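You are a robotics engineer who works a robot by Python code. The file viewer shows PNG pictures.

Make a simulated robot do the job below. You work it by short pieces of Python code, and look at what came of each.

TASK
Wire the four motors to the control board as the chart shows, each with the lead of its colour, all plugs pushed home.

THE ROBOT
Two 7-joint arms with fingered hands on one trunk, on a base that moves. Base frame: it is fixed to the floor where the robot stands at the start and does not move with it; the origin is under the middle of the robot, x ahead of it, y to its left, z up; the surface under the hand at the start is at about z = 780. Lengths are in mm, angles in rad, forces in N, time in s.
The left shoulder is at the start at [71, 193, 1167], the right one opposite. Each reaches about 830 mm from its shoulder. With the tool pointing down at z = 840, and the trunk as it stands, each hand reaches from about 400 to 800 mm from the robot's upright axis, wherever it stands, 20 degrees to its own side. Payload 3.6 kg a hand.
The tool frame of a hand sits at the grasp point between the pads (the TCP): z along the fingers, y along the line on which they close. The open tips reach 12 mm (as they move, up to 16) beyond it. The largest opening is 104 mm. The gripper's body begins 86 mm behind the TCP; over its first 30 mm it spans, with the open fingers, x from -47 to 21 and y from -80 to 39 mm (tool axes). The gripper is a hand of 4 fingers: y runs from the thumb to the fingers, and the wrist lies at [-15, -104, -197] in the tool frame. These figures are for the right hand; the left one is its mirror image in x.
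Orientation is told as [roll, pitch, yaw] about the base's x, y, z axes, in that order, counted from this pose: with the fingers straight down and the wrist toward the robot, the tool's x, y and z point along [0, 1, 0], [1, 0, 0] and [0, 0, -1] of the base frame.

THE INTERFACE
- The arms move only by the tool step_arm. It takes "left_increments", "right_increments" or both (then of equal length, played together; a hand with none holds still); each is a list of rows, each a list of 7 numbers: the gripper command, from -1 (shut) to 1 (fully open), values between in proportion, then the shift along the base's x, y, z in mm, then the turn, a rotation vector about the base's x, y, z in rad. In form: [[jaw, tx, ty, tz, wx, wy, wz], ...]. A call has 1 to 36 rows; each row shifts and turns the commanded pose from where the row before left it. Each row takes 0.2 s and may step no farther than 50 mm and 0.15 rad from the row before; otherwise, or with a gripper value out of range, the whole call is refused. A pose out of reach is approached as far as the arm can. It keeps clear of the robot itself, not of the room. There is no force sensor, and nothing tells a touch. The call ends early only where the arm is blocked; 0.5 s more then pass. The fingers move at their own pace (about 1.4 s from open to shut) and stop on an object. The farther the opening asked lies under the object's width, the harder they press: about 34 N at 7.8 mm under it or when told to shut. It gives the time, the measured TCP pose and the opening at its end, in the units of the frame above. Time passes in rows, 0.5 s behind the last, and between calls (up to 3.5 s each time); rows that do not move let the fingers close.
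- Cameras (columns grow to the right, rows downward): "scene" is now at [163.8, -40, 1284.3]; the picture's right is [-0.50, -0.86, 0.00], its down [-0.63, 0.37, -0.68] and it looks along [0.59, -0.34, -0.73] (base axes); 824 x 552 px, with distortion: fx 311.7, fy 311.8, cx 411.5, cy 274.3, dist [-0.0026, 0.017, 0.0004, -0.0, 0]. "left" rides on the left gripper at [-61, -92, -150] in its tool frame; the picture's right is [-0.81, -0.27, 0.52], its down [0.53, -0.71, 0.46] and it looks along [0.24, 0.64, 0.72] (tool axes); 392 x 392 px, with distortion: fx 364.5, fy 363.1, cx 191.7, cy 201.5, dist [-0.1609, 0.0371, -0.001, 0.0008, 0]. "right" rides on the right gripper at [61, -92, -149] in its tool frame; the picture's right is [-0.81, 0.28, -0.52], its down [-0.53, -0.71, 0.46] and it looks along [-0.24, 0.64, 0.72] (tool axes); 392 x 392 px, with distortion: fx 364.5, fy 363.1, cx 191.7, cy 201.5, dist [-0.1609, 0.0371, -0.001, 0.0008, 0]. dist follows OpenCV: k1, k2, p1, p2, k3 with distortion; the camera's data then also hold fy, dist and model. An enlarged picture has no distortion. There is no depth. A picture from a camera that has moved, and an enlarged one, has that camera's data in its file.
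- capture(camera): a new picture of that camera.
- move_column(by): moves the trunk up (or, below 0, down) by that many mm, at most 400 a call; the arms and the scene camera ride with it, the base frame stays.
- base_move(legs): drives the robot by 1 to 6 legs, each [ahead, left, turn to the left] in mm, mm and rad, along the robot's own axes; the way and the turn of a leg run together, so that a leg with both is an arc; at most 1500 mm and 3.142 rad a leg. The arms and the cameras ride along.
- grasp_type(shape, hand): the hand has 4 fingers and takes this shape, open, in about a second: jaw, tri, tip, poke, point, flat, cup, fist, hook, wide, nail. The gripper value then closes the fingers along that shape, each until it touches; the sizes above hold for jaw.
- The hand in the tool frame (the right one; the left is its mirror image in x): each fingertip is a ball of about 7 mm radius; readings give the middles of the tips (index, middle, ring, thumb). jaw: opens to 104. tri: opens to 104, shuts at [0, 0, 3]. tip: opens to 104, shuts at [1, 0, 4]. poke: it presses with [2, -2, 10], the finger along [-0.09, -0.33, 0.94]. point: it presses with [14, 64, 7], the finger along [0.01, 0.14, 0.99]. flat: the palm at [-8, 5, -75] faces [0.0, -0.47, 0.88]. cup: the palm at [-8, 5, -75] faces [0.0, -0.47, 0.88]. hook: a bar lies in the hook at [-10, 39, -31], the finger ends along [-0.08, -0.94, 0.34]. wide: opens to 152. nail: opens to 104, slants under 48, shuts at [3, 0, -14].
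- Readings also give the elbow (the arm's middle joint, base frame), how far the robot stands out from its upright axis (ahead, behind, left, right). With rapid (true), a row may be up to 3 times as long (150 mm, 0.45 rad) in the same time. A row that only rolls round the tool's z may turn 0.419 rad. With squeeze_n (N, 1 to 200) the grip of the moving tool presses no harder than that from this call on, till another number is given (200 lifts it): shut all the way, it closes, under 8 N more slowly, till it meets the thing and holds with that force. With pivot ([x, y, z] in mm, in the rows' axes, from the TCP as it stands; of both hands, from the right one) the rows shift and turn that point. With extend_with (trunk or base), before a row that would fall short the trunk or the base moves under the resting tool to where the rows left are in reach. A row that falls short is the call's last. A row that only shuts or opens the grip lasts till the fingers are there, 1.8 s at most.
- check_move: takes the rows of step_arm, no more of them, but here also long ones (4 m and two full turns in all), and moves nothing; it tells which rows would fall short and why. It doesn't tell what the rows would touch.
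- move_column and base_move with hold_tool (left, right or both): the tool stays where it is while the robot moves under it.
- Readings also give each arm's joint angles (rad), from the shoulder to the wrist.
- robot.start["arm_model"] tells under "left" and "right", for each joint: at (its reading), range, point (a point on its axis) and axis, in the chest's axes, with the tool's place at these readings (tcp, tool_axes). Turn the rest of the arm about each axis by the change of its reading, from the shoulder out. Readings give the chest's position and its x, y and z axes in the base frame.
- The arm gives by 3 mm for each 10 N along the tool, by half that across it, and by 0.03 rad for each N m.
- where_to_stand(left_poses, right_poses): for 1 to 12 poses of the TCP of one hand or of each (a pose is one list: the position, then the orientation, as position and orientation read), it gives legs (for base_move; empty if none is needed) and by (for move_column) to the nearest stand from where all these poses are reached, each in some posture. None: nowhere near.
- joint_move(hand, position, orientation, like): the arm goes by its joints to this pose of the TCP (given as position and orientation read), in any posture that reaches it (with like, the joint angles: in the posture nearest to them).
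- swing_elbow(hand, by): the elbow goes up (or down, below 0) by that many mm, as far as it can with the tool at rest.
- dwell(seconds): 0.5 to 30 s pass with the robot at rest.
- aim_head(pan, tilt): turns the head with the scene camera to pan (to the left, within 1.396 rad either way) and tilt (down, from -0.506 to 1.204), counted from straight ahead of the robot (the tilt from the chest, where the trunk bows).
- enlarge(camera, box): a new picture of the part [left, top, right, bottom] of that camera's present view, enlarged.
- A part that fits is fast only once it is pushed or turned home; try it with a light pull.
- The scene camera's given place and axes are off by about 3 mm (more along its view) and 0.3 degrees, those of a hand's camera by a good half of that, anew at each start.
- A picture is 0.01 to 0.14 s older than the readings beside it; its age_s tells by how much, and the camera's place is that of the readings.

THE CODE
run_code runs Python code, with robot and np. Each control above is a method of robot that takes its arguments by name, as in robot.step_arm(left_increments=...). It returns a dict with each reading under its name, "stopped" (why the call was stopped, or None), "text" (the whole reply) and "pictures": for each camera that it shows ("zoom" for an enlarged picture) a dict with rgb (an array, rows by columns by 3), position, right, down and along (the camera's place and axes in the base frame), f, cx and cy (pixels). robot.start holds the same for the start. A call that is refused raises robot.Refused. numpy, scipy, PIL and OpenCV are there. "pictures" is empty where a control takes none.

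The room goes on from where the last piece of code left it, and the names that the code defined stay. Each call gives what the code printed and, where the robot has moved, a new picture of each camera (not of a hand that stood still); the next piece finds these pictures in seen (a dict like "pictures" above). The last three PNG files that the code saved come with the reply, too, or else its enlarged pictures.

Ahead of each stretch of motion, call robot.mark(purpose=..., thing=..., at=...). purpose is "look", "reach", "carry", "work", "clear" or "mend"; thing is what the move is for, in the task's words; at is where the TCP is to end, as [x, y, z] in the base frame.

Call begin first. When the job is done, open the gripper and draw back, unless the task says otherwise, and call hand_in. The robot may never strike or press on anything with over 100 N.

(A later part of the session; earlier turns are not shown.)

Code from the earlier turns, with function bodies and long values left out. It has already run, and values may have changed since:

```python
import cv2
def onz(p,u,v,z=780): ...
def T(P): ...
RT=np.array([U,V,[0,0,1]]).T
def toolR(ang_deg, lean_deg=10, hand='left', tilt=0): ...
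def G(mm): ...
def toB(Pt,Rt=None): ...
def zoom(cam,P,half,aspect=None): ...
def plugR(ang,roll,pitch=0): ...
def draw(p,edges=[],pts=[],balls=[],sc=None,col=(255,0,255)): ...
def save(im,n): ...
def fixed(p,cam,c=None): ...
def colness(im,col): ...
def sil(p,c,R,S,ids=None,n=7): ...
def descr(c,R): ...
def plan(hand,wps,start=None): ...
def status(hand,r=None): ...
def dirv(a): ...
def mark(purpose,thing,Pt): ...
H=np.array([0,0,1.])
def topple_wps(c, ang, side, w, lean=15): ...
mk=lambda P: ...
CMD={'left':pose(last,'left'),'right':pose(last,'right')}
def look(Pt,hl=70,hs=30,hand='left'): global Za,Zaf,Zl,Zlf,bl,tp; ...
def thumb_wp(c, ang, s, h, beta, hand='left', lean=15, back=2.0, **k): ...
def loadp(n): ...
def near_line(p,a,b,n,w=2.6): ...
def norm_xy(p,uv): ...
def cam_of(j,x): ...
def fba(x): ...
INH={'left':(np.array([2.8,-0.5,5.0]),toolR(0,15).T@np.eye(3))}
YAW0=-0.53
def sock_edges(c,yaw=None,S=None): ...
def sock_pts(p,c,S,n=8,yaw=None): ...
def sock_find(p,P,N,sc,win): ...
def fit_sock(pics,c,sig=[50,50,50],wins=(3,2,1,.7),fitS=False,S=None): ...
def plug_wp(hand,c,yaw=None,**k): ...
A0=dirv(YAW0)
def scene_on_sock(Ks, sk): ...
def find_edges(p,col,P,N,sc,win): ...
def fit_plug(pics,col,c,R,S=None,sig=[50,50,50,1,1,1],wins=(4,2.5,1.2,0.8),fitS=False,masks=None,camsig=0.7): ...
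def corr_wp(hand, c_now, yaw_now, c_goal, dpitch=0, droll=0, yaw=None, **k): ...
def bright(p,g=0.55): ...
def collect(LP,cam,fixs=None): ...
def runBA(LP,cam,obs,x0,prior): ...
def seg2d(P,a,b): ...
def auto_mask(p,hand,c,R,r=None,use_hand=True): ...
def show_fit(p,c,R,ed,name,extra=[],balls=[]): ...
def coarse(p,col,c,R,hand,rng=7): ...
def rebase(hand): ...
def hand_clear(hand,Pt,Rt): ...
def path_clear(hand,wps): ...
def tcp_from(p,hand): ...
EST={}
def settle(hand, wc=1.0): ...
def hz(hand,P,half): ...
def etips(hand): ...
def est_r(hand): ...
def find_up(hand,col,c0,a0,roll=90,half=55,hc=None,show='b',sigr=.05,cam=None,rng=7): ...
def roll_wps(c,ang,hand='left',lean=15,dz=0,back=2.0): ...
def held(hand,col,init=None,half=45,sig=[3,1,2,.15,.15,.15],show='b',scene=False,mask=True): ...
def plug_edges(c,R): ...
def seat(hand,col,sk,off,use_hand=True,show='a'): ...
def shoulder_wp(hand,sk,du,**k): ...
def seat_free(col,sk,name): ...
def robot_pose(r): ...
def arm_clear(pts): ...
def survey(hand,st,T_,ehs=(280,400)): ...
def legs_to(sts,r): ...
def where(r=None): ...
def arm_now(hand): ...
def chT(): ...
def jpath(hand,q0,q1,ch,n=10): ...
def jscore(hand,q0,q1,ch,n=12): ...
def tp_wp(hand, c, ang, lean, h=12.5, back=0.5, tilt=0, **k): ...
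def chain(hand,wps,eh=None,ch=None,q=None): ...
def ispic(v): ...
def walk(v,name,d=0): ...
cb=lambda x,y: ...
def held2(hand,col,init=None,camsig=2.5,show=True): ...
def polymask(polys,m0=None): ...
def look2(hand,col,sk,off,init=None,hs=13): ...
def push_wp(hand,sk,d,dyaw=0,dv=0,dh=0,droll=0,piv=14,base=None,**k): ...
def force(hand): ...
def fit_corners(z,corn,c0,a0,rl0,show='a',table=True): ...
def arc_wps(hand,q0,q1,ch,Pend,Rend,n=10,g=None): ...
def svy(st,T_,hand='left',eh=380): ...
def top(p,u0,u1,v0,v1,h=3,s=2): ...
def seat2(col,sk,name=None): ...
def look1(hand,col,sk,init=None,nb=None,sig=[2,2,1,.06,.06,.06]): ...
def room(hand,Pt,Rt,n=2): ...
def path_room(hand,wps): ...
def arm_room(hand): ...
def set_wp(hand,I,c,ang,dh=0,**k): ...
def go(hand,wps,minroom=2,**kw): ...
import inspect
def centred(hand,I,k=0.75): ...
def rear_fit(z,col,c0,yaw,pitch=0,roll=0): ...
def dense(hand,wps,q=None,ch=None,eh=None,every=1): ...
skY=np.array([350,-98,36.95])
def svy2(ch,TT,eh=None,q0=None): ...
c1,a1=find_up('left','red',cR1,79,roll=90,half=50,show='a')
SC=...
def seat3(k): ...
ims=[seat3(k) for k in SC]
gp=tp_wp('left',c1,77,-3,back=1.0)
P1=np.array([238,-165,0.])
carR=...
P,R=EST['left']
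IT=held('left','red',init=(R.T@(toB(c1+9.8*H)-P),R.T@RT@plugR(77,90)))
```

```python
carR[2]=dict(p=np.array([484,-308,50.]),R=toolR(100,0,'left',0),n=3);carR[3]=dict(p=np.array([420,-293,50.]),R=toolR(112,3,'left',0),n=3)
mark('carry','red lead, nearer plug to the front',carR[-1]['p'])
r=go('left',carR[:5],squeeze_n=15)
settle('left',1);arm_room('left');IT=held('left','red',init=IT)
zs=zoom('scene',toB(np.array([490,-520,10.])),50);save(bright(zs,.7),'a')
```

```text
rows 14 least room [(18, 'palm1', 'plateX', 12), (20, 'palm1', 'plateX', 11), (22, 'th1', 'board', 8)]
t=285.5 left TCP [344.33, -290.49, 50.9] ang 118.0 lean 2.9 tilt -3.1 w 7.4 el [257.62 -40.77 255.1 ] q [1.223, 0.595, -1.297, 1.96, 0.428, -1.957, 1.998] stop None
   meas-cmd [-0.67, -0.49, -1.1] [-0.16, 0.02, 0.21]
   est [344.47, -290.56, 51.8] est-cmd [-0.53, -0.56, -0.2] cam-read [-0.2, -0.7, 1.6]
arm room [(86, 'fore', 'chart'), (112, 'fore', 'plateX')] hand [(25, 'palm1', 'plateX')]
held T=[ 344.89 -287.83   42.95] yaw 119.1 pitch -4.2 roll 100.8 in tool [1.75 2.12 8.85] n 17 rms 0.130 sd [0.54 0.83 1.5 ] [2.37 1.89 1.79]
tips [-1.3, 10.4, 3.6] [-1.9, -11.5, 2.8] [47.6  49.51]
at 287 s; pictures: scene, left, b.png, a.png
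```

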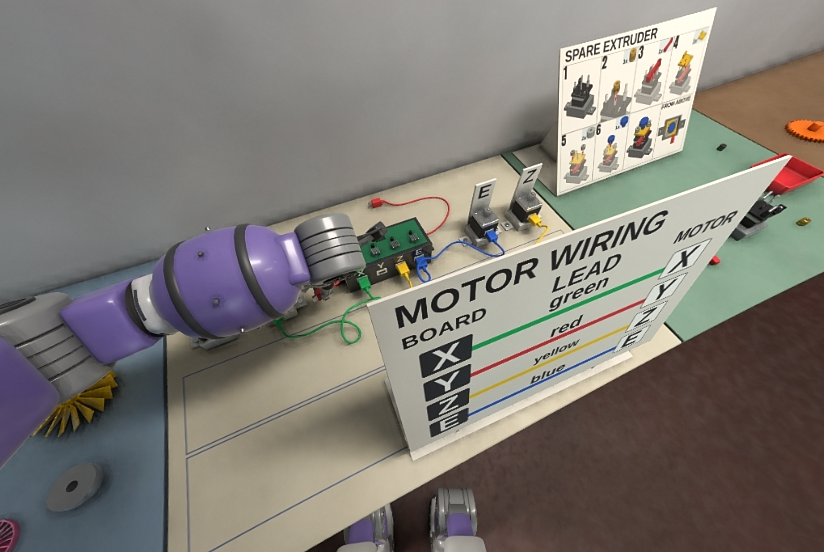

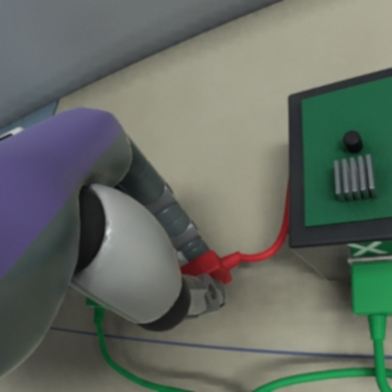

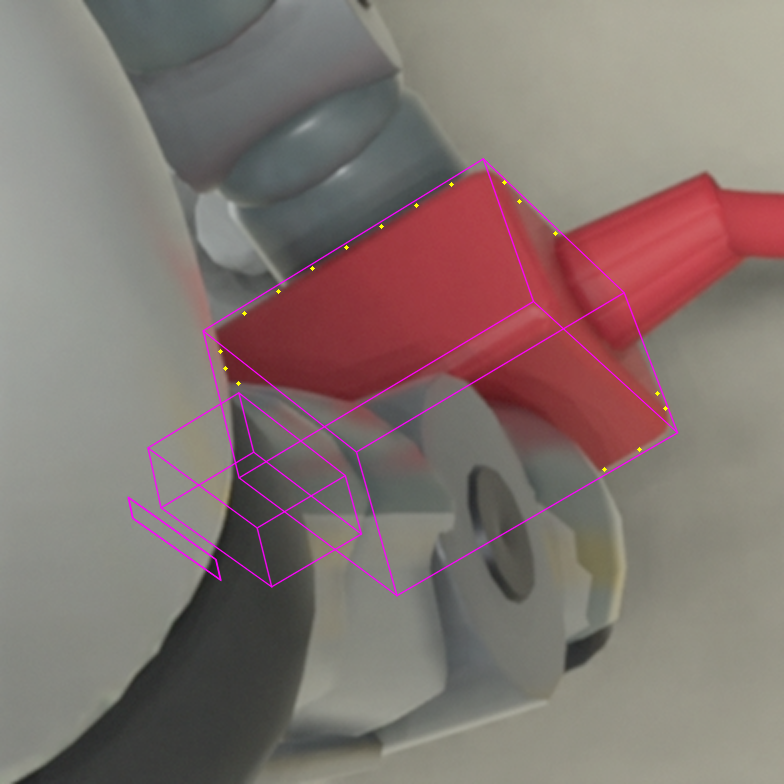

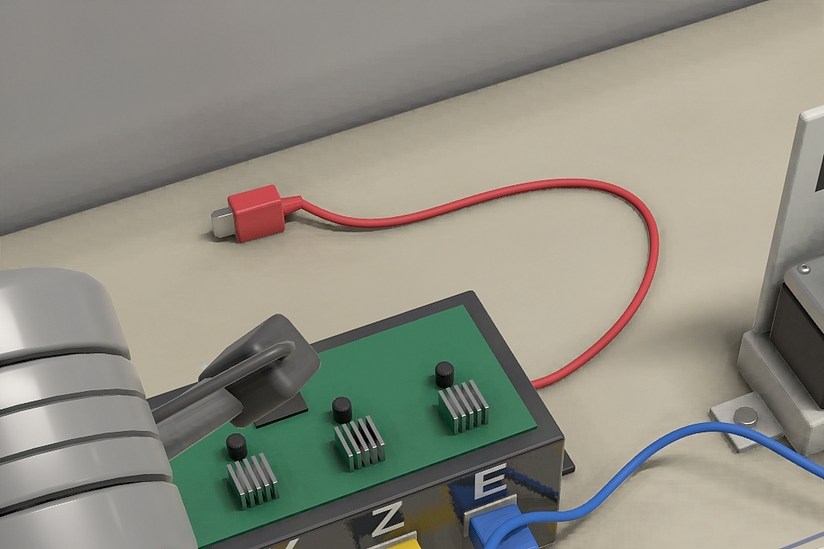

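```python
r=go('left',carR[5:]+[dict(n=1)],squeeze_n=15)
settle('left',0);arm_room('left');IT=held('left','red',init=IT)
```

```text
rows 11 least room [(25, 'c2', 'motorX', 0), (28, 'ix2', 'motorX', 1), (30, 'ix2', 'motorX', 2)]
t=293.2 left TCP [237.63, -164.63, 16.0] ang 112.0 lean -2.9 tilt -0.1 w 8.2 el [182.36  99.22 273.  ] q [0.852, 1.028, -1.447, 2.412, -0.002, -1.777, 2.173] stop None
   meas-cmd [-0.49, 0.67, 0.2] [0.1, 0.1, -0.04]
   est [237.98, -164.71, 15.89] est-cmd [-0.14, 0.6, 0.09] cam-read [0.7, -0.1, -0.2]
arm room [(101, 'fore', 'chart'), (194, 'fore', 'plateY')] hand [(77, 'ix3', 'motorY')]
held T=[ 239.45 -162.34    5.82] yaw 110.8 pitch 3.3 roll 98.9 in tool [2.15 2.24 9.97] n 20 rms 0.061 sd [0.42 0.41 0.86] [1.46 1.65 1.35]
tips [-1.3, 10.4, 3.6] [-0.2, -13.0, 2.9] [12.36 12.99]
at 294 s; pictures: scene, left, b.png
```

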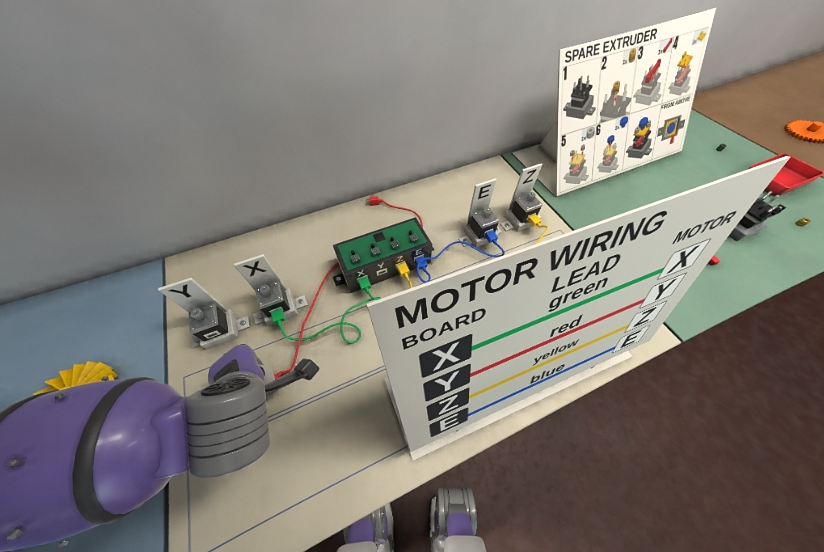

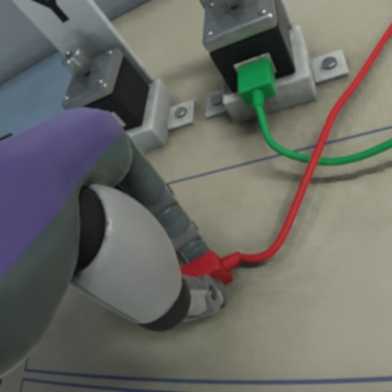

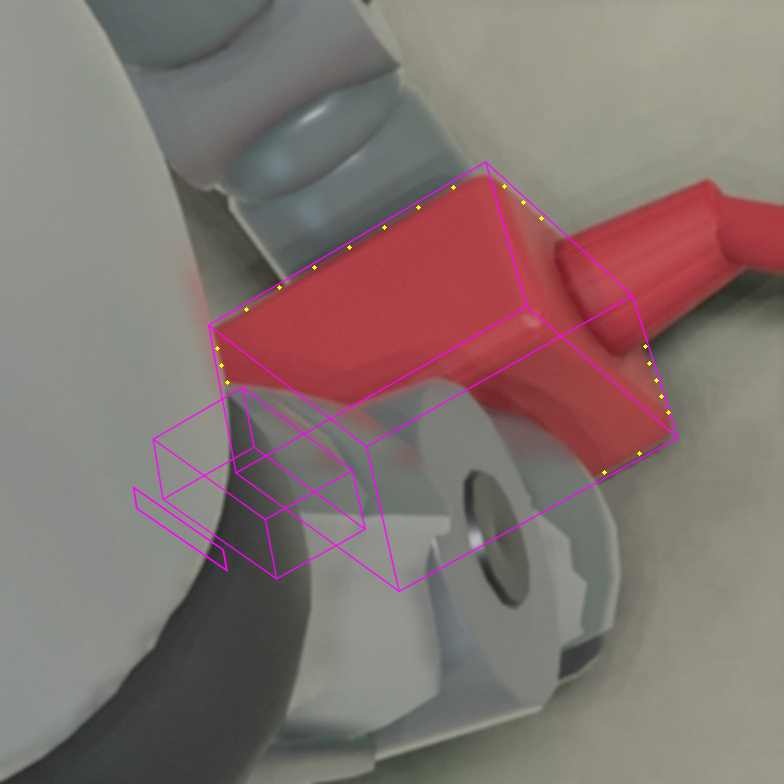

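```python
P1=np.array([236,-103,0.])
ws=[tp_wp('left',np.array([237,-150,0.]),113,-3,h=19,n=1),tp_wp('left',P1+np.array([0,-6,0]),116,-3,h=18,n=3),tp_wp('left',P1,116,-3,n=1),dict(n=1)]
mark('carry','red lead, nearer plug to the front',ws[2]['p'])
r=go('left',ws,squeeze_n=15)
settle('left',0);arm_room('left')
```

```text
rows 6 least room [(74, 'ix2', 'motorY', 1), (74, 'ix2', 'motorY', 2), (74, 'ix3', 'motorY', 4)]
t=295.5 left TCP [236.02, -102.45, 15.9] ang 115.5 lean -2.9 tilt 0.1 w 9.3 el [164.84 140.22 321.8 ] q [0.808, 1.244, -1.473, 2.457, -0.023, -1.641, 2.278] stop None
   meas-cmd [-0.13, 0.84, 0.1] [0.15, 0.01, -0.55]
   est [235.85, -102.45, 16.37] est-cmd [-0.29, 0.85, 0.57] cam-read [-0.3, 0.0, 0.9]
arm room [(156, 'fore', 'chart'), (199, 'fore', 'motorY')] hand [(74, 'ix3', 'motorY')]
at 296 s; pictures: scene, left
```

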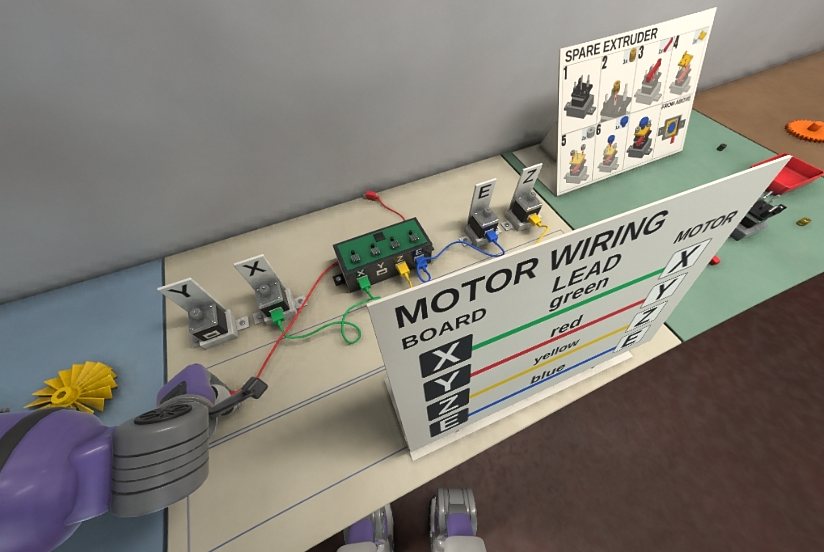

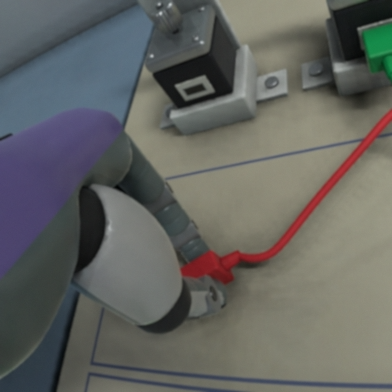

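```python
zz=hz('left',toB(skY),33);s_=T(fit_sock([zz],toB(skY+[0,0,.25]),sig=[50,50,.001],wins=(4,3,2,1,.7)));save(draw(dict(zz,rgb=bright(zz,.7)),sock_edges(toB(s_))),'a')
zs=fixed(zoom('scene',toB(skY),14),'scene');s2=T(fit_sock([zs],toB(skY+[-1.6,.6,.25]),sig=[50,50,.001],wins=(3,2,1,.7)))
zs=zoom('scene',toB(np.array([540,-480,10.])),30);save(bright(zs,.7),'b')
p=robot.capture(camera='scene')['pictures']['scene'];save(top(p,200,620,-620,-60,s=1.5),'c')
```

```text
sock [348.16 -95.44  37.2 ] S [21.  14.4] n 32 rms 0.103 sd [0.04 0.04 0.  ]
sock [348.27 -97.28  37.2 ] S [21.  14.4] n 32 rms 0.151 sd [0.05 0.05 0.  ]
at 296 s; pictures: a.png, b.png, c.png
```

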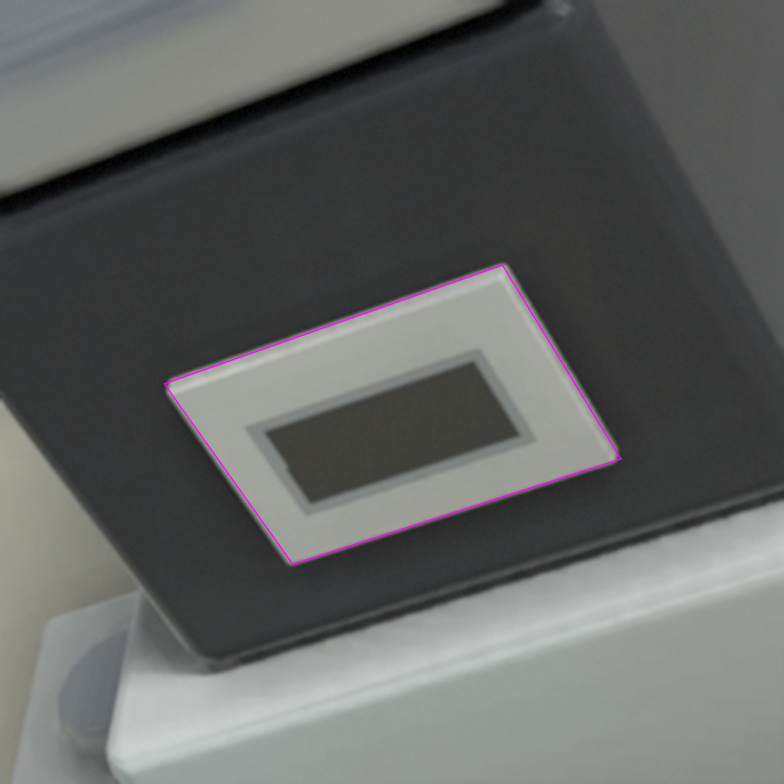

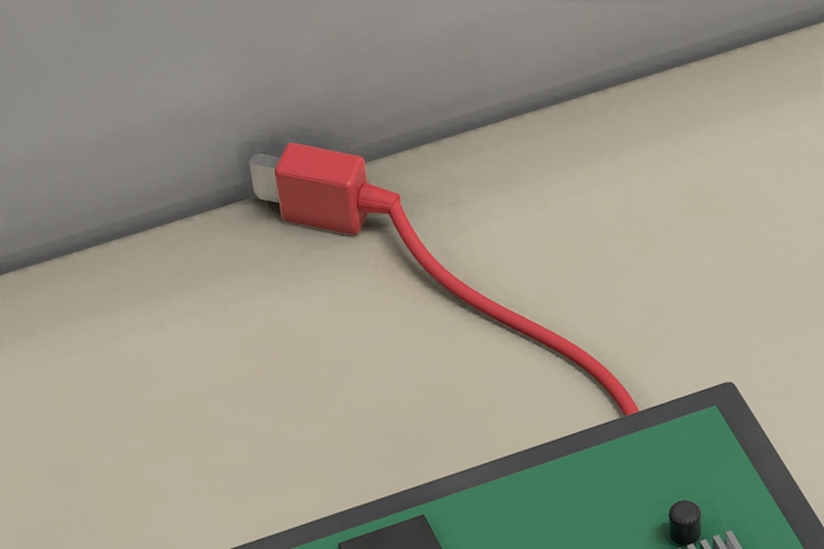

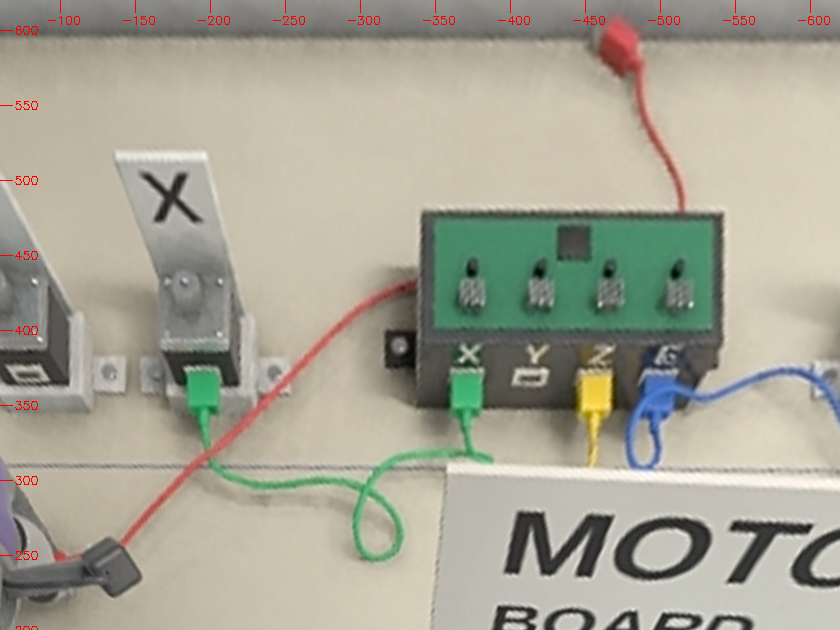

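```python
mark('clear','red lead, nearer plug',T(CMD['left'][0])+26*H)
r=go('left',[dict(g=G(26),n=1),dict(n=1),dict(d=26*H,n=2),dict(n=1)],squeeze_n=15)
settle('left',1)
z=hz('left',toB(P1+9.8*H),60);save(cv2.resize(bright(z,.6),None,fx=2,fy=2,interpolation=cv2.INTER_CUBIC),'b')
c1,a1=find_up('left','red',P1,130,roll=90,half=55,show='a',rng=10)
```

```text
rows 5 least room [(74, 'ix3', 'motorY', 0), (74, 'ix3', 'motorY', 1), (75, 'ix2', 'motorY', 2)]
NOT MOVED: left hand would fall short: row 4 (row 4: joint 4 at its end (1 is at the shoulder); short by 8.0 mm and 0.0 rad; the last pose is in reach with the trunk moved by 50.0 mm; with extend_with the robot looks for a place from which the rows are in reach)
left fingertips at the last pose, as now bent (base frame): [[616.0, -10.0, 818.0], [599.0, -2.0, 879.0], [591.0, 12.0, 885.0], [594.0, -17.0, 819.0]]
   est [235.95, -102.73, 16.18] est-cmd [-0.2, 0.57, 0.38] cam-read [-0.3, 0.0, 0.9]
plug left T=[ 235.35 -102.94    9.8 ] yaw 111.1 pitch 1.9 roll 89.1 7 0.113 [0.69 0.54]
at 296 s; pictures: scene, b.png, a.png
```

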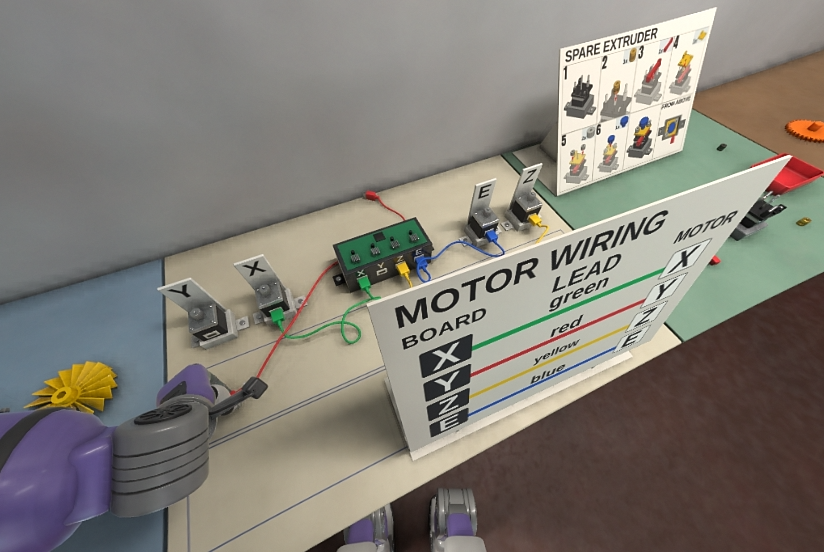

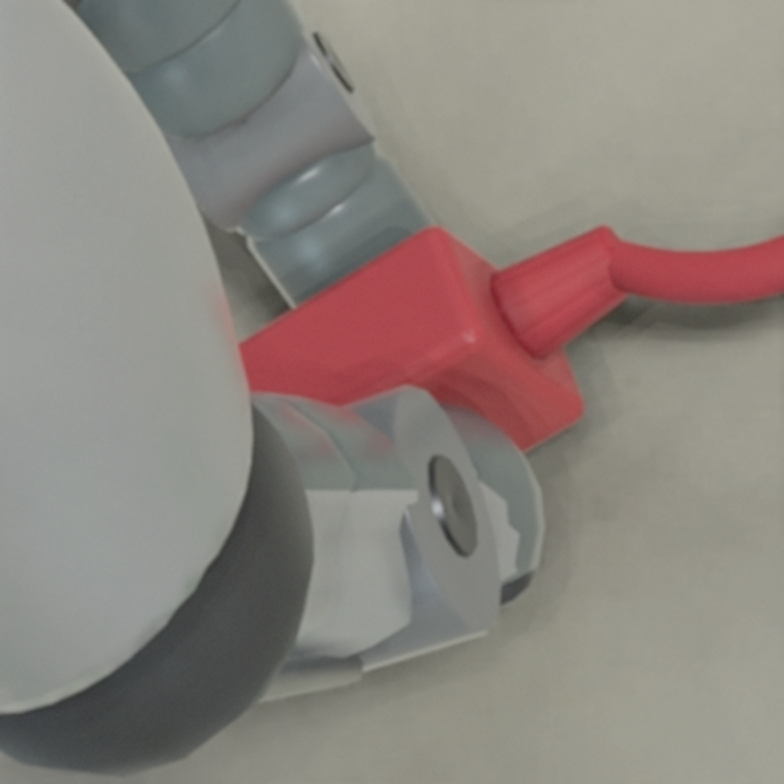

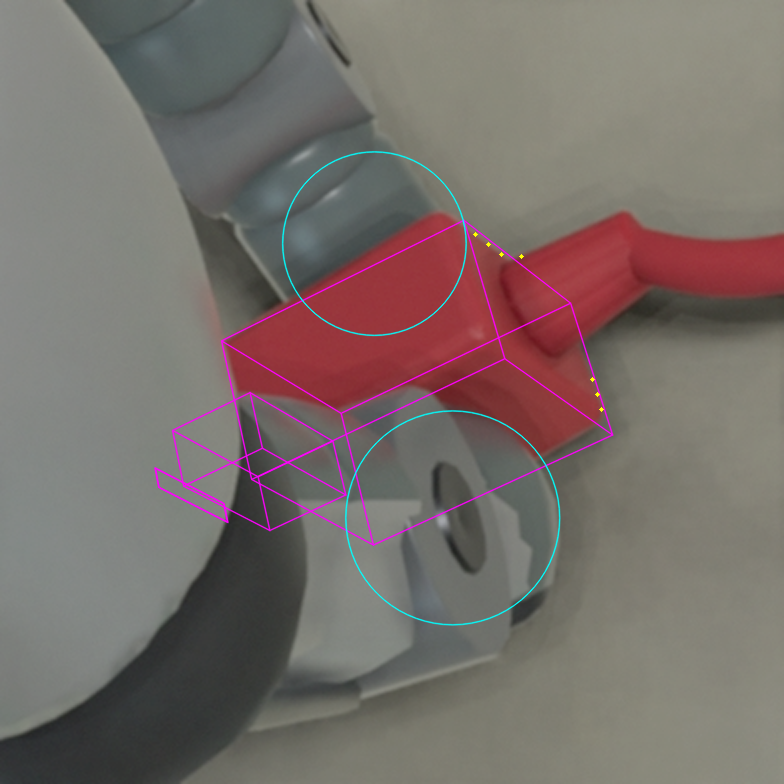

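```python
up=[dict(g=G(26),n=1),dict(n=1),dict(p=np.array([238,-103,33.]),R=toolR(117,4,'left',7),n=2),dict(thumb_wp(P1,128,3.3,46,25),n=4)]
dense('left',up+[dict(g=G(17),n=1)]+roll_wps(P1,130),every=2)
print(robot.check_move(left_increments=plan('left',up+[dict(g=G(17),n=1)]+roll_wps(P1,130),CMD['left']))['text'])
```

```text
0 [ 236. -103.   16.] e 0.0 [ 0.81  1.24 -1.47  2.46 -0.02 -1.65  2.28] arm 215 cam 143 [(75, 'ix3', 'motorY')]
2 [ 237. -103.   25.] e 0.0 [ 0.86  1.25 -1.43  2.47  0.14 -1.66  2.21] arm 211 cam 145 [(70, 'ix3', 'motorY')]
4 [ 240. -102.   35.] e 0.0 [ 0.95  1.26 -1.33  2.44  0.47 -1.65  2.11] arm 215 wrist 156 [(58, 'ix3', 'motorY')]
6 [245. -99.  40.] e 0.0 [ 1.02  1.27 -1.26  2.33  0.78 -1.62  2.  ] arm 237 wrist 177 [(43, 'ix3', 'motorY')]
8 [248. -97.  42.] e 0.0 [ 1.05  1.26 -1.23  2.27  0.91 -1.62  1.94] arm 251 wrist 191 [(36, 'ix3', 'motorY')]
10 [248. -97.  23.] e 0.0 [ 1.02  1.24 -1.25  2.22  0.88 -1.58  1.97] arm 255 wrist 195 [(31, 'palm1', 'motorY')]
12 [ 243. -101.   19.] e 0.0 [ 1.01  1.23 -1.25  2.22  0.87 -1.59  1.99] arm 250 wrist 190 [(32, 'palm1', 'motorY')]
14 [ 237. -106.   17.] e 0.0 [ 1.01  1.21 -1.26  2.24  0.85 -1.6   2.01] arm 242 wrist 182 [(37, 'palm1', 'motorY')]
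16 [ 234. -109.   15.] e 0.0 [ 1.    1.14 -1.3   2.28  0.71 -1.74  2.13] arm 212 wrist 152 [(50, 'palm1', 'motorY')]
18 [ 232. -110.   12.] e 0.0 [ 0.99  1.03 -1.38  2.3   0.53 -1.94  2.24] arm 175 wrist 115 [(62, 'ix3', 'motorY')]
20 [ 231. -111.    9.] e 0.0 [ 1.17  0.96 -1.66  2.28  0.51 -2.01  2.42] arm 153 wrist 93 [(69, 'ix3', 'motorY')]
every row is in reach
left fingertips at the last pose, as now bent (base frame): [[609.0, -14.0, 782.0], [602.0, -27.0, 843.0], [592.0, -17.0, 854.0], [590.0, -27.0, 783.0]]
at 296 s; pictures: scene
```

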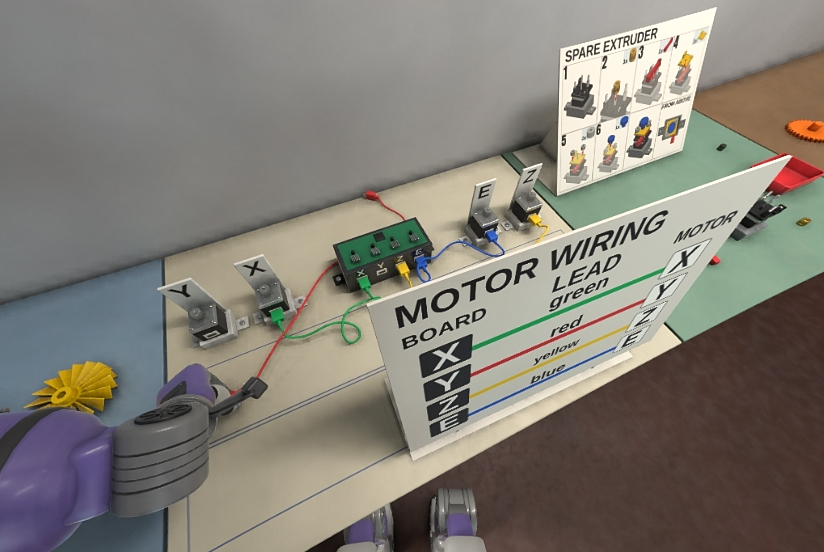

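```python
w=thumb_wp(P1,128,3.3,46,25)
mark('clear','red lead, nearer plug',w['p'])
Rm=toolR(125,12,'left',20);Rl=w['R']
up=[dict(g=G(26),n=1),dict(n=1),dict(p=np.array([238,-103,33.]),R=toolR(117,4,'left',7),n=2),dict(p=np.array([245,-99,41.]),R=Rm,n=3),dict(w,n=1,g=G(17)),dict(n=1)]
r=go('left',up,squeeze_n=15)
settle('left',1)
z=hz('left',toB(P1+9.8*H),60);save(cv2.resize(bright(z,.6),None,fx=2,fy=2,interpolation=cv2.INTER_CUBIC),'b')
c1,a1=find_up('left','red',P1,130,roll=90,half=55,show='a',rng=10)
```

```text
rows 9 least room [(36, 'ix3', 'motorY', 7), (36, 'ix3', 'motorY', 8), (45, 'ix3', 'motorY', 6)]
t=298.8 left TCP [248.42, -97.12, 40.6] ang 121.8 lean 13.3 tilt -25.1 w 19.0 el [188.02 132.8  348.1 ] q [1.03, 1.265, -1.208, 2.265, 0.909, -1.613, 1.941] stop None
   meas-cmd [0.51, 0.14, -1.14] [-0.3, -0.11, 0.31]
   est [248.21, -97.28, 41.17] est-cmd [0.31, -0.02, -0.57] cam-read [-0.1, -0.3, 0.6]
plug left T=[ 227.83 -114.2     9.8 ] yaw 138.4 pitch -1.8 roll 100.0 16 0.188 [0.18 0.56]
at 299 s; pictures: scene, left, b.png, a.png
```

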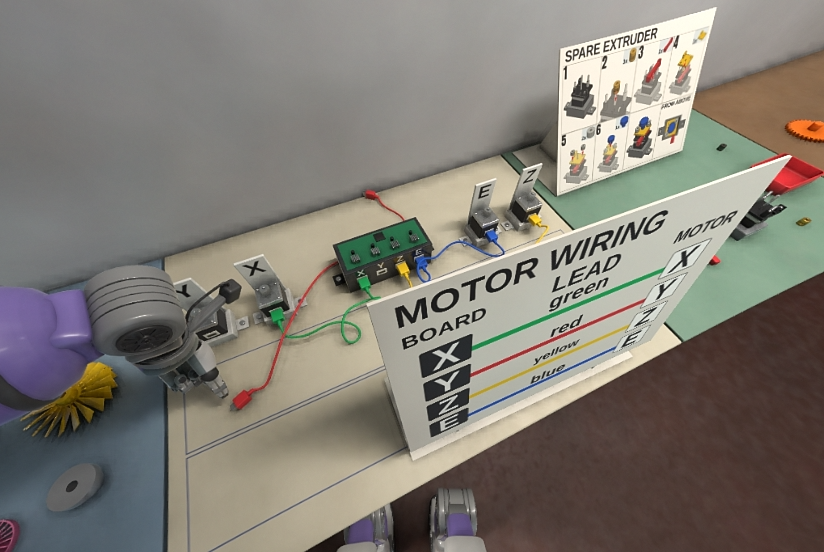

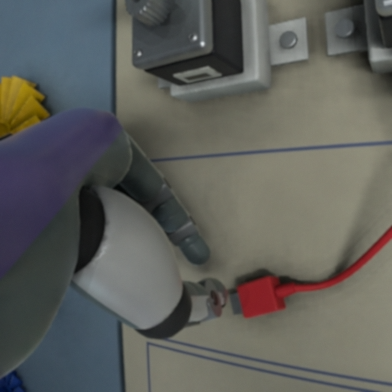

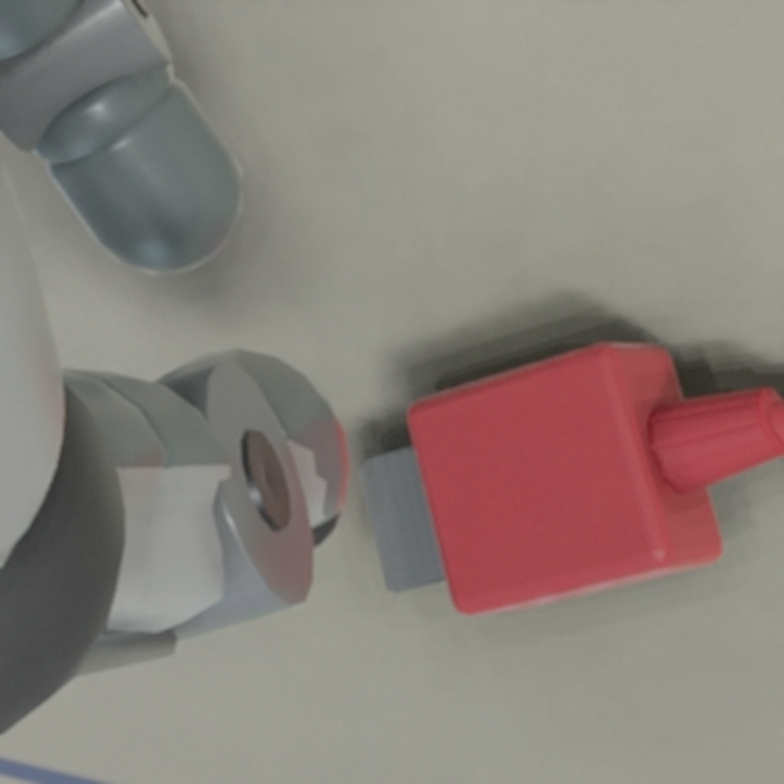

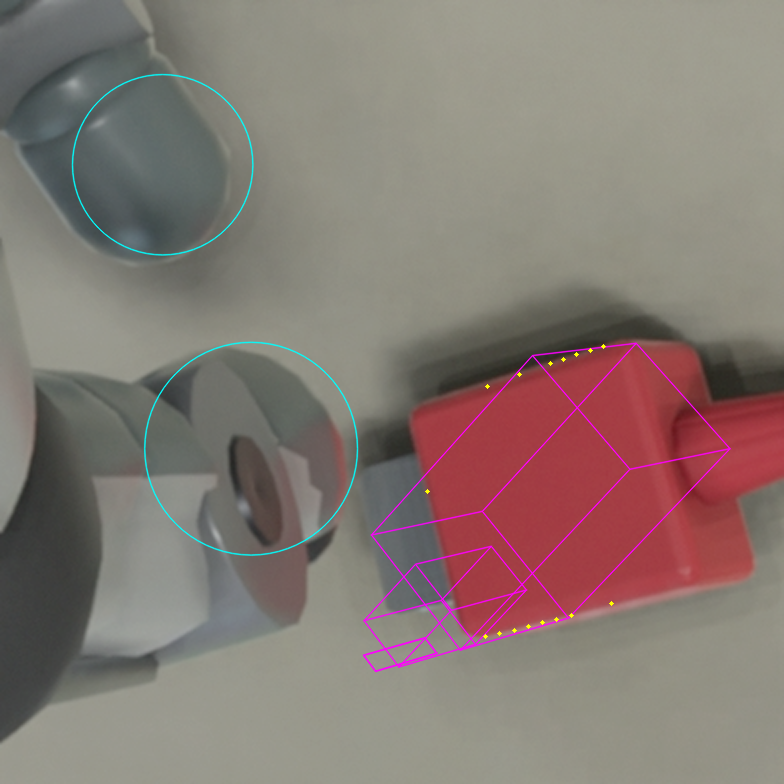

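```python
z=hz('left',toB(P1+9.8*H),60)
corn=[((1,-1,1),np.array([407,405])/2),((1,1,1),np.array([458,617])/2),((-1,-1,1),np.array([605,341])/2),((-1,1,1),np.array([662,562])/2),((-1,1,-1),np.array([724,556])/2),((-1,-1,-1),np.array([668,345])/2)]
c,R_=fit_corners(z,corn,[228,-115,7],105,0,show=None,table=False)
z=hz('left',c,50)
c,R_,S,inf=fit_plug([z],'red',c,R_,sig=[5,5,5,.1,.1,.1],wins=(1.5,1,.7,.5),masks=[auto_mask(z,'left',c,R_,est_r('left'))]);print('hand',descr(c,R_),inf['n'],inf['rms'],inf['sd'])
show_fit(z,c,R_,inf['edges'][0],'a')
c6,R6,S,inf=fit_plug([z],'red',toB(T(z['position'])+(T(c)-T(z['position']))*(6.6-T(z['position'])[2])/(T(c)-T(z['position']))[2]),R_,sig=[5,5,.01,.1,.1,.1],wins=(1.5,1,.7,.5),masks=[auto_mask(z,'left',c,R_,est_r('left'))],fitS=True);print('hand on table',descr(c6,R6),S,inf['rms'])
zs=fixed(zoom('scene',c6,16),'scene');cs=coarse(zs,'red',c6,R6,'left',5)
cs,Rs,S,inf=fit_plug([zs],'red',cs,R6,sig=[5,5,.01,.1,.1,.1],wins=(2,1.2,.7,.5),masks=[auto_mask(zs,'left',cs,R6,None,False)]);print('scene',descr(cs,Rs),inf['n'],inf['rms']);show_fit(zs,cs,Rs,inf['edges'][0],'b')
```

```text
T=[ 230.28 -119.29   16.42] yaw 112.4 pitch 5.6 roll 14.7 rms px 1.1
hand T=[ 229.73 -118.29   14.34] yaw 112.1 pitch 7.2 roll 13.2 36 0.09170590488767348 [0.33 0.52 1.27 0.06 0.03 0.01]
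hand on table T=[ 227.38 -115.27    6.6 ] yaw 111.9 pitch 6.2 roll 12.4 [21.29 18.83 12.56] 0.08813284481011546
scene T=[ 229.42 -116.78    6.6 ] yaw 111.1 pitch 4.4 roll 9.2 34 0.16010413301965773
at 299 s; pictures: a.png, b.png
```

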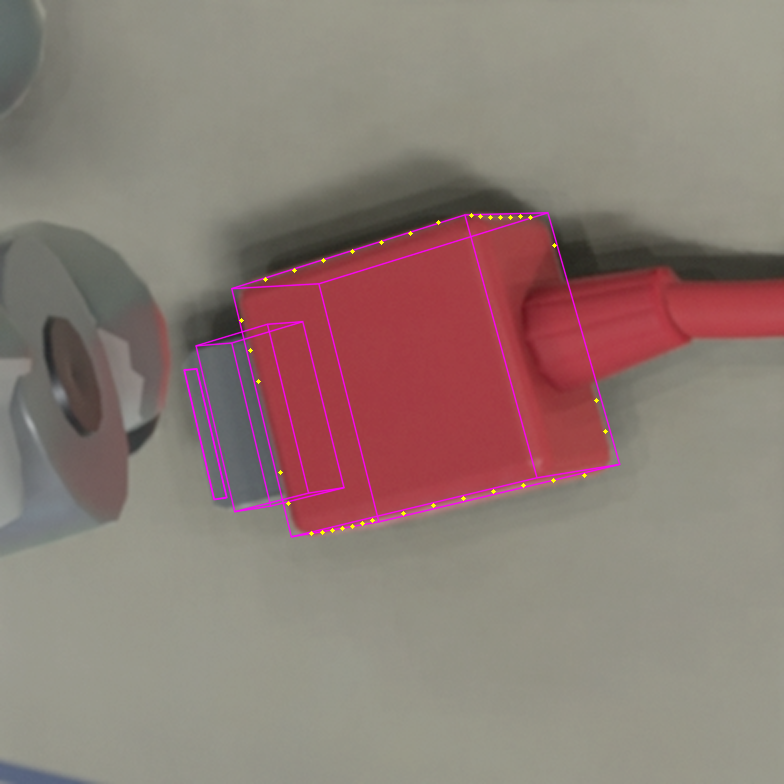

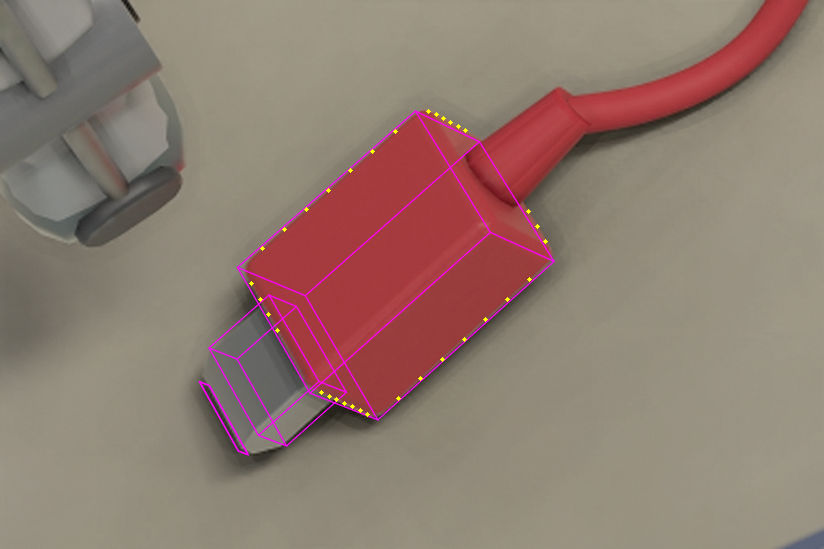

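```python
cP=np.array([228.2,-116.3,9.2]);Rg=plugR(112,9,6)@toolR(0,17,'left').T.T@np.eye(3)
RiF=toolR(0,17,'left').T@plugR(0,0);ciF=np.array([2.3,-0.5,5.2]);Rg=plugR(112,9,6)@RiF.T;Pg=cP-Rg@ciF
print(Pg,[(Pg+Rg@np.array(t))[2] for t in ([0,21,3.7],[0,-21,3.7],[0,14,3.3],[0,-14,2.8])])
ws=[dict(p=Pg+np.array([3,2,21.]),R=toolR(114,12,'left',14),g=G(28),n=3),dict(p=Pg+0.6*H,R=Rg,n=3),dict(n=1)]
chain('left',ws[:2])
mark('reach','red lead, nearer plug',Pg)
r=go('left',ws,squeeze_n=18)
settle('left',0.5);P,R=EST['left'];INH['left']=(R.T@(toB(cP)-P),R.T@RT@plugR(112,12,6));I=held('left','red')
```

```text
[ 230.5  -118.89   13.74] [np.float64(6.879333702531247), np.float64(13.413588730786005), np.float64(8.35634340026316), np.float64(13.19747241037815)]
[ 234. -117.   35.] e 0.0 [ 0.99  1.17 -1.33  2.41  0.54 -1.75  1.97] el [194. 119. 318.] wr [ 195. -163.  250.] arm 195 wrist 135
[ 231. -119.   14.] e 0.0 [ 0.94  1.12 -1.41  2.39  0.34 -1.76  2.  ] el [189. 112. 301.] wr [ 171. -166.  225.] arm 185 wrist 125
rows 7 least room [(43, 'ix3', 'motorY', 0), (50, 'ix3', 'motorY', 1), (58, 'ix3', 'motorY', 2)]
t=300.4 left TCP [229.28, -119.26, 16.1] ang 109.4 lean 11.0 tilt -8.9 w 28.4 el [191.57 112.92 305.3 ] q [0.967, 1.124, -1.433, 2.398, 0.347, -1.759, 2.004] stop None
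   meas-cmd [-1.23, -0.38, 1.76] [0.18, 0.06, 0.02]
   est [230.02, -118.77, 15.78] est-cmd [-0.49, 0.12, 1.44] cam-read [1.2, 1.1, 0.1]
held T=[ 228.1  -117.8    10.46] yaw 111.6 pitch 3.6 roll 13.0 in tool [ 0.51 -0.6   5.67] n 25 rms 0.039 sd [0.24 0.51 0.78] [1.26 1.79 0.78]
tips [0.0, 21.7, 4.4] [-0.5, -22.1, 2.9] [ 8.16 16.28]
at 300 s; pictures: scene, left, b.png
```

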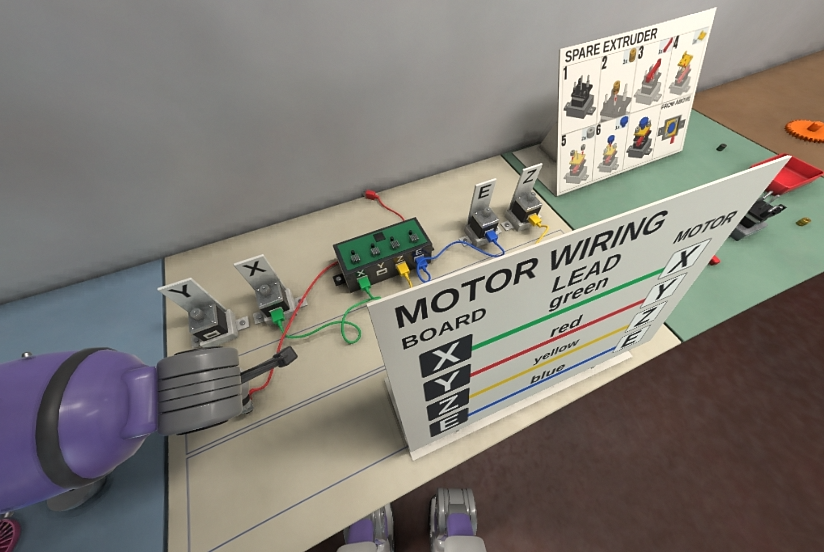

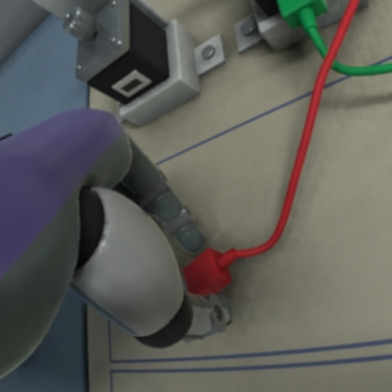

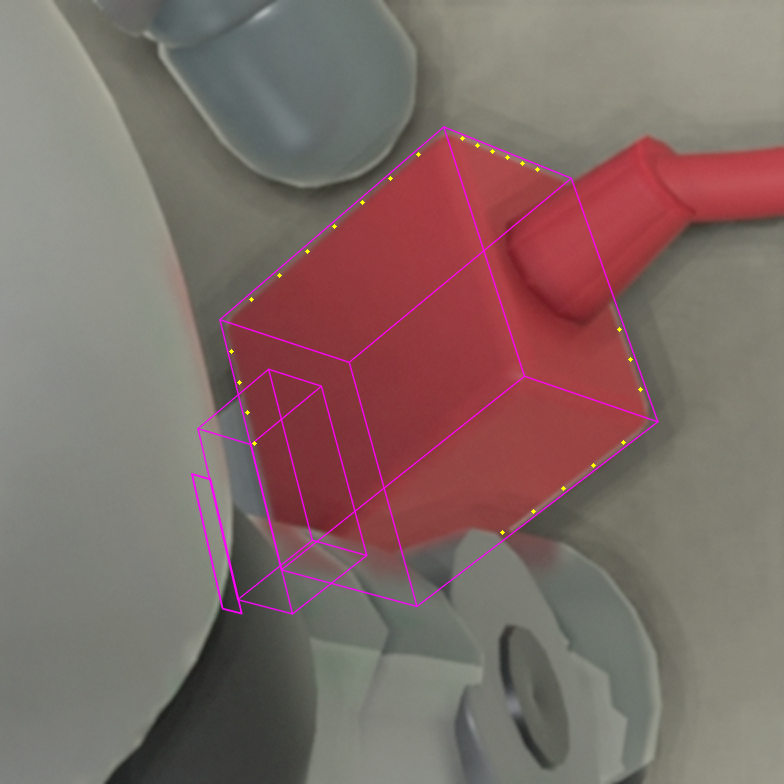

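```python
Rt=RT.T@CMD['left'][1];d=Rt@np.array([-1.2,0,0])-1.5*H
mark('reach','red lead, nearer plug',T(CMD['left'][0])+d)
r=go('left',[dict(d=d,g=G(13),n=1),dict(n=5)],squeeze_n=18)
settle('left',0);INH['left']=held('left','red',init=(np.array([2,-0.5,5.2]),I[1]))
```

```text
rows 6 least room [(62, 'ix3', 'motorY', 0), (62, 'ix3', 'motorY', 1), (62, 'ix3', 'motorY', 2)]
t=302.0 left TCP [230.68, -120.45, 13.9] ang 109.4 lean 10.9 tilt -8.9 w 18.2 el [192.07 111.66 304.3 ] q [0.965, 1.119, -1.433, 2.389, 0.344, -1.758, 2.004] stop None
   meas-cmd [0.27, -0.58, -0.15] [-0.09, 0.02, 0.04]
   est [230.67, -120.67, 14.04] est-cmd [0.26, -0.8, -0.01] cam-read [-0.0, -0.4, 0.3]
held T=[ 228.77 -119.31   10.24] yaw 110.3 pitch 2.4 roll 13.0 in tool [ 1.16 -0.68  4.25] n 20 rms 0.103 sd [0.37 0.73 1.1 ] [1.51 1.92 0.86]
tips [-2.2, 13.7, 2.8] [-0.2, -13.5, 2.4] [ 8.79 13.75]
at 302 s; pictures: scene, left, b.png
```

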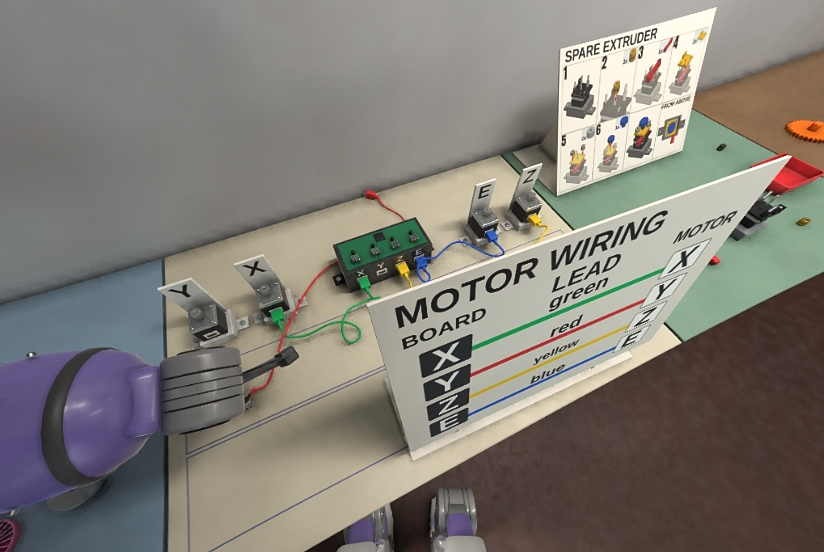

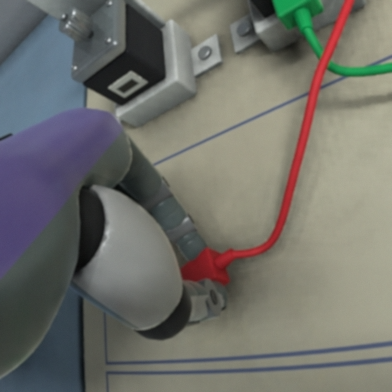

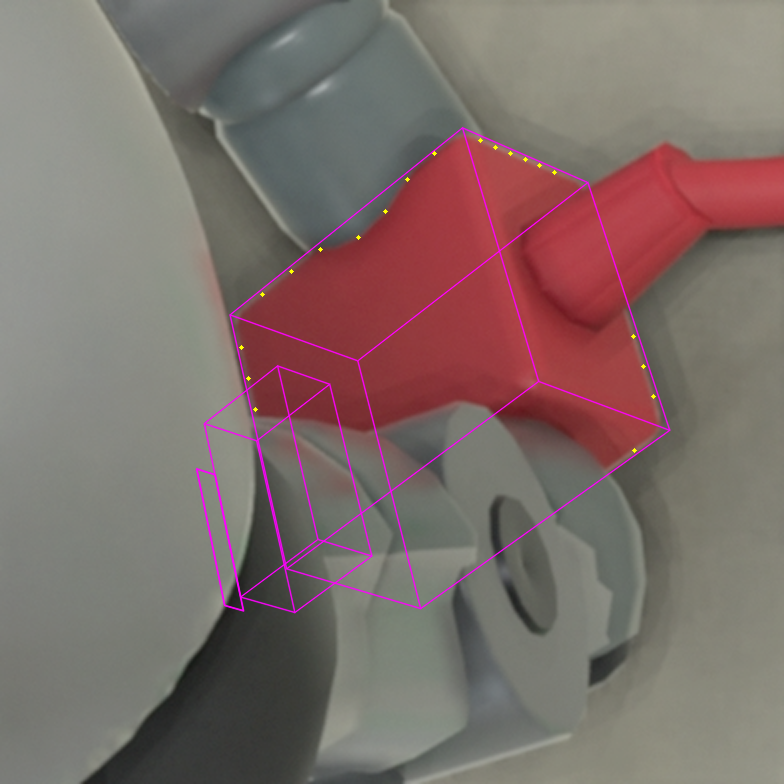

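```python
p=robot.capture(camera='scene')['pictures']['scene'];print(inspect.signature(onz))
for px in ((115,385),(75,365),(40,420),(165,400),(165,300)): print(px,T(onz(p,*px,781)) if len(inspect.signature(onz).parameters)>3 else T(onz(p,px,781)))
skY=np.array([348.6,-96.0,36.95])
sw=[dict(p=np.array([234,-112,28.]),R=toolR(108,13,'left',14),n=2),dict(p=np.array([246,-70,44.]),R=toolR(85,13,'left',15),n=4),dict(p=np.array([262,-30,50.]),R=toolR(52,13,'left',8),n=5)]
sw2=[dict(p=np.array([290,-58,47.]),R=toolR(18,13,'left',0),n=5),plug_wp('left',skY-A0*38,n=4)]
dense('left',sw+sw2+[plug_wp('left',skY-A0*3,n=2)],every=2)
print(robot.check_move(left_increments=plan('left',sw+sw2+[plug_wp('left',skY-A0*3,n=2)],CMD['left']))['text'])
```

```text
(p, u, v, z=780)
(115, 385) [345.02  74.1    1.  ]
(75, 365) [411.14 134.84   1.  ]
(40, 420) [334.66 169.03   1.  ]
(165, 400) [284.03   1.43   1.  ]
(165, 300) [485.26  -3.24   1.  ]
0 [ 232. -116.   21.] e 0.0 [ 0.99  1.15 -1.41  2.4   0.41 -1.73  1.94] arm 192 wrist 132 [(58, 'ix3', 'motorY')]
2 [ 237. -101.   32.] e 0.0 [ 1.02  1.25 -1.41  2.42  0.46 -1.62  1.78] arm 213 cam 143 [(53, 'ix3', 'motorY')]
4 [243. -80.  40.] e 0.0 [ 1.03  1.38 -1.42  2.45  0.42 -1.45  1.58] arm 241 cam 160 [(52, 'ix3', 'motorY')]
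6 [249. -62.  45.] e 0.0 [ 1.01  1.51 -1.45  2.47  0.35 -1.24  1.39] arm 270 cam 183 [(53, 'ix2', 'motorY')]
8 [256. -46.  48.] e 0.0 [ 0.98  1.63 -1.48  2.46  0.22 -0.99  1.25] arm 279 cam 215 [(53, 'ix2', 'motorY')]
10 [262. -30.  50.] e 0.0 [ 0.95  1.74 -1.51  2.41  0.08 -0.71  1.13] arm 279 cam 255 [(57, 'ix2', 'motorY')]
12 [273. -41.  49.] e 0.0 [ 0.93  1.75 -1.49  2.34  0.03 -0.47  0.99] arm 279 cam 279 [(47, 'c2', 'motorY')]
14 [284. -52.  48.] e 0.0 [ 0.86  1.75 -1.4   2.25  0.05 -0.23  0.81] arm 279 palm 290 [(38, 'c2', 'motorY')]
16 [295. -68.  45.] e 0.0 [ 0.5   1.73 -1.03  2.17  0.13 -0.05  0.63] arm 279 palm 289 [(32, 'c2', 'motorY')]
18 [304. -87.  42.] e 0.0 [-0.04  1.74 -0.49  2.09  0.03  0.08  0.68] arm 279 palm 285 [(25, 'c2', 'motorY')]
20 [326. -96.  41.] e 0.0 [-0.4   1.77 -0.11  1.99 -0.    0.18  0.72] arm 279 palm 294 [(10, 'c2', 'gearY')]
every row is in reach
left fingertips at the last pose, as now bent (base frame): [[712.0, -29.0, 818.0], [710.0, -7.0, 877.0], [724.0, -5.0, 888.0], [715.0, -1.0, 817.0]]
at 302 s; pictures: scene
```

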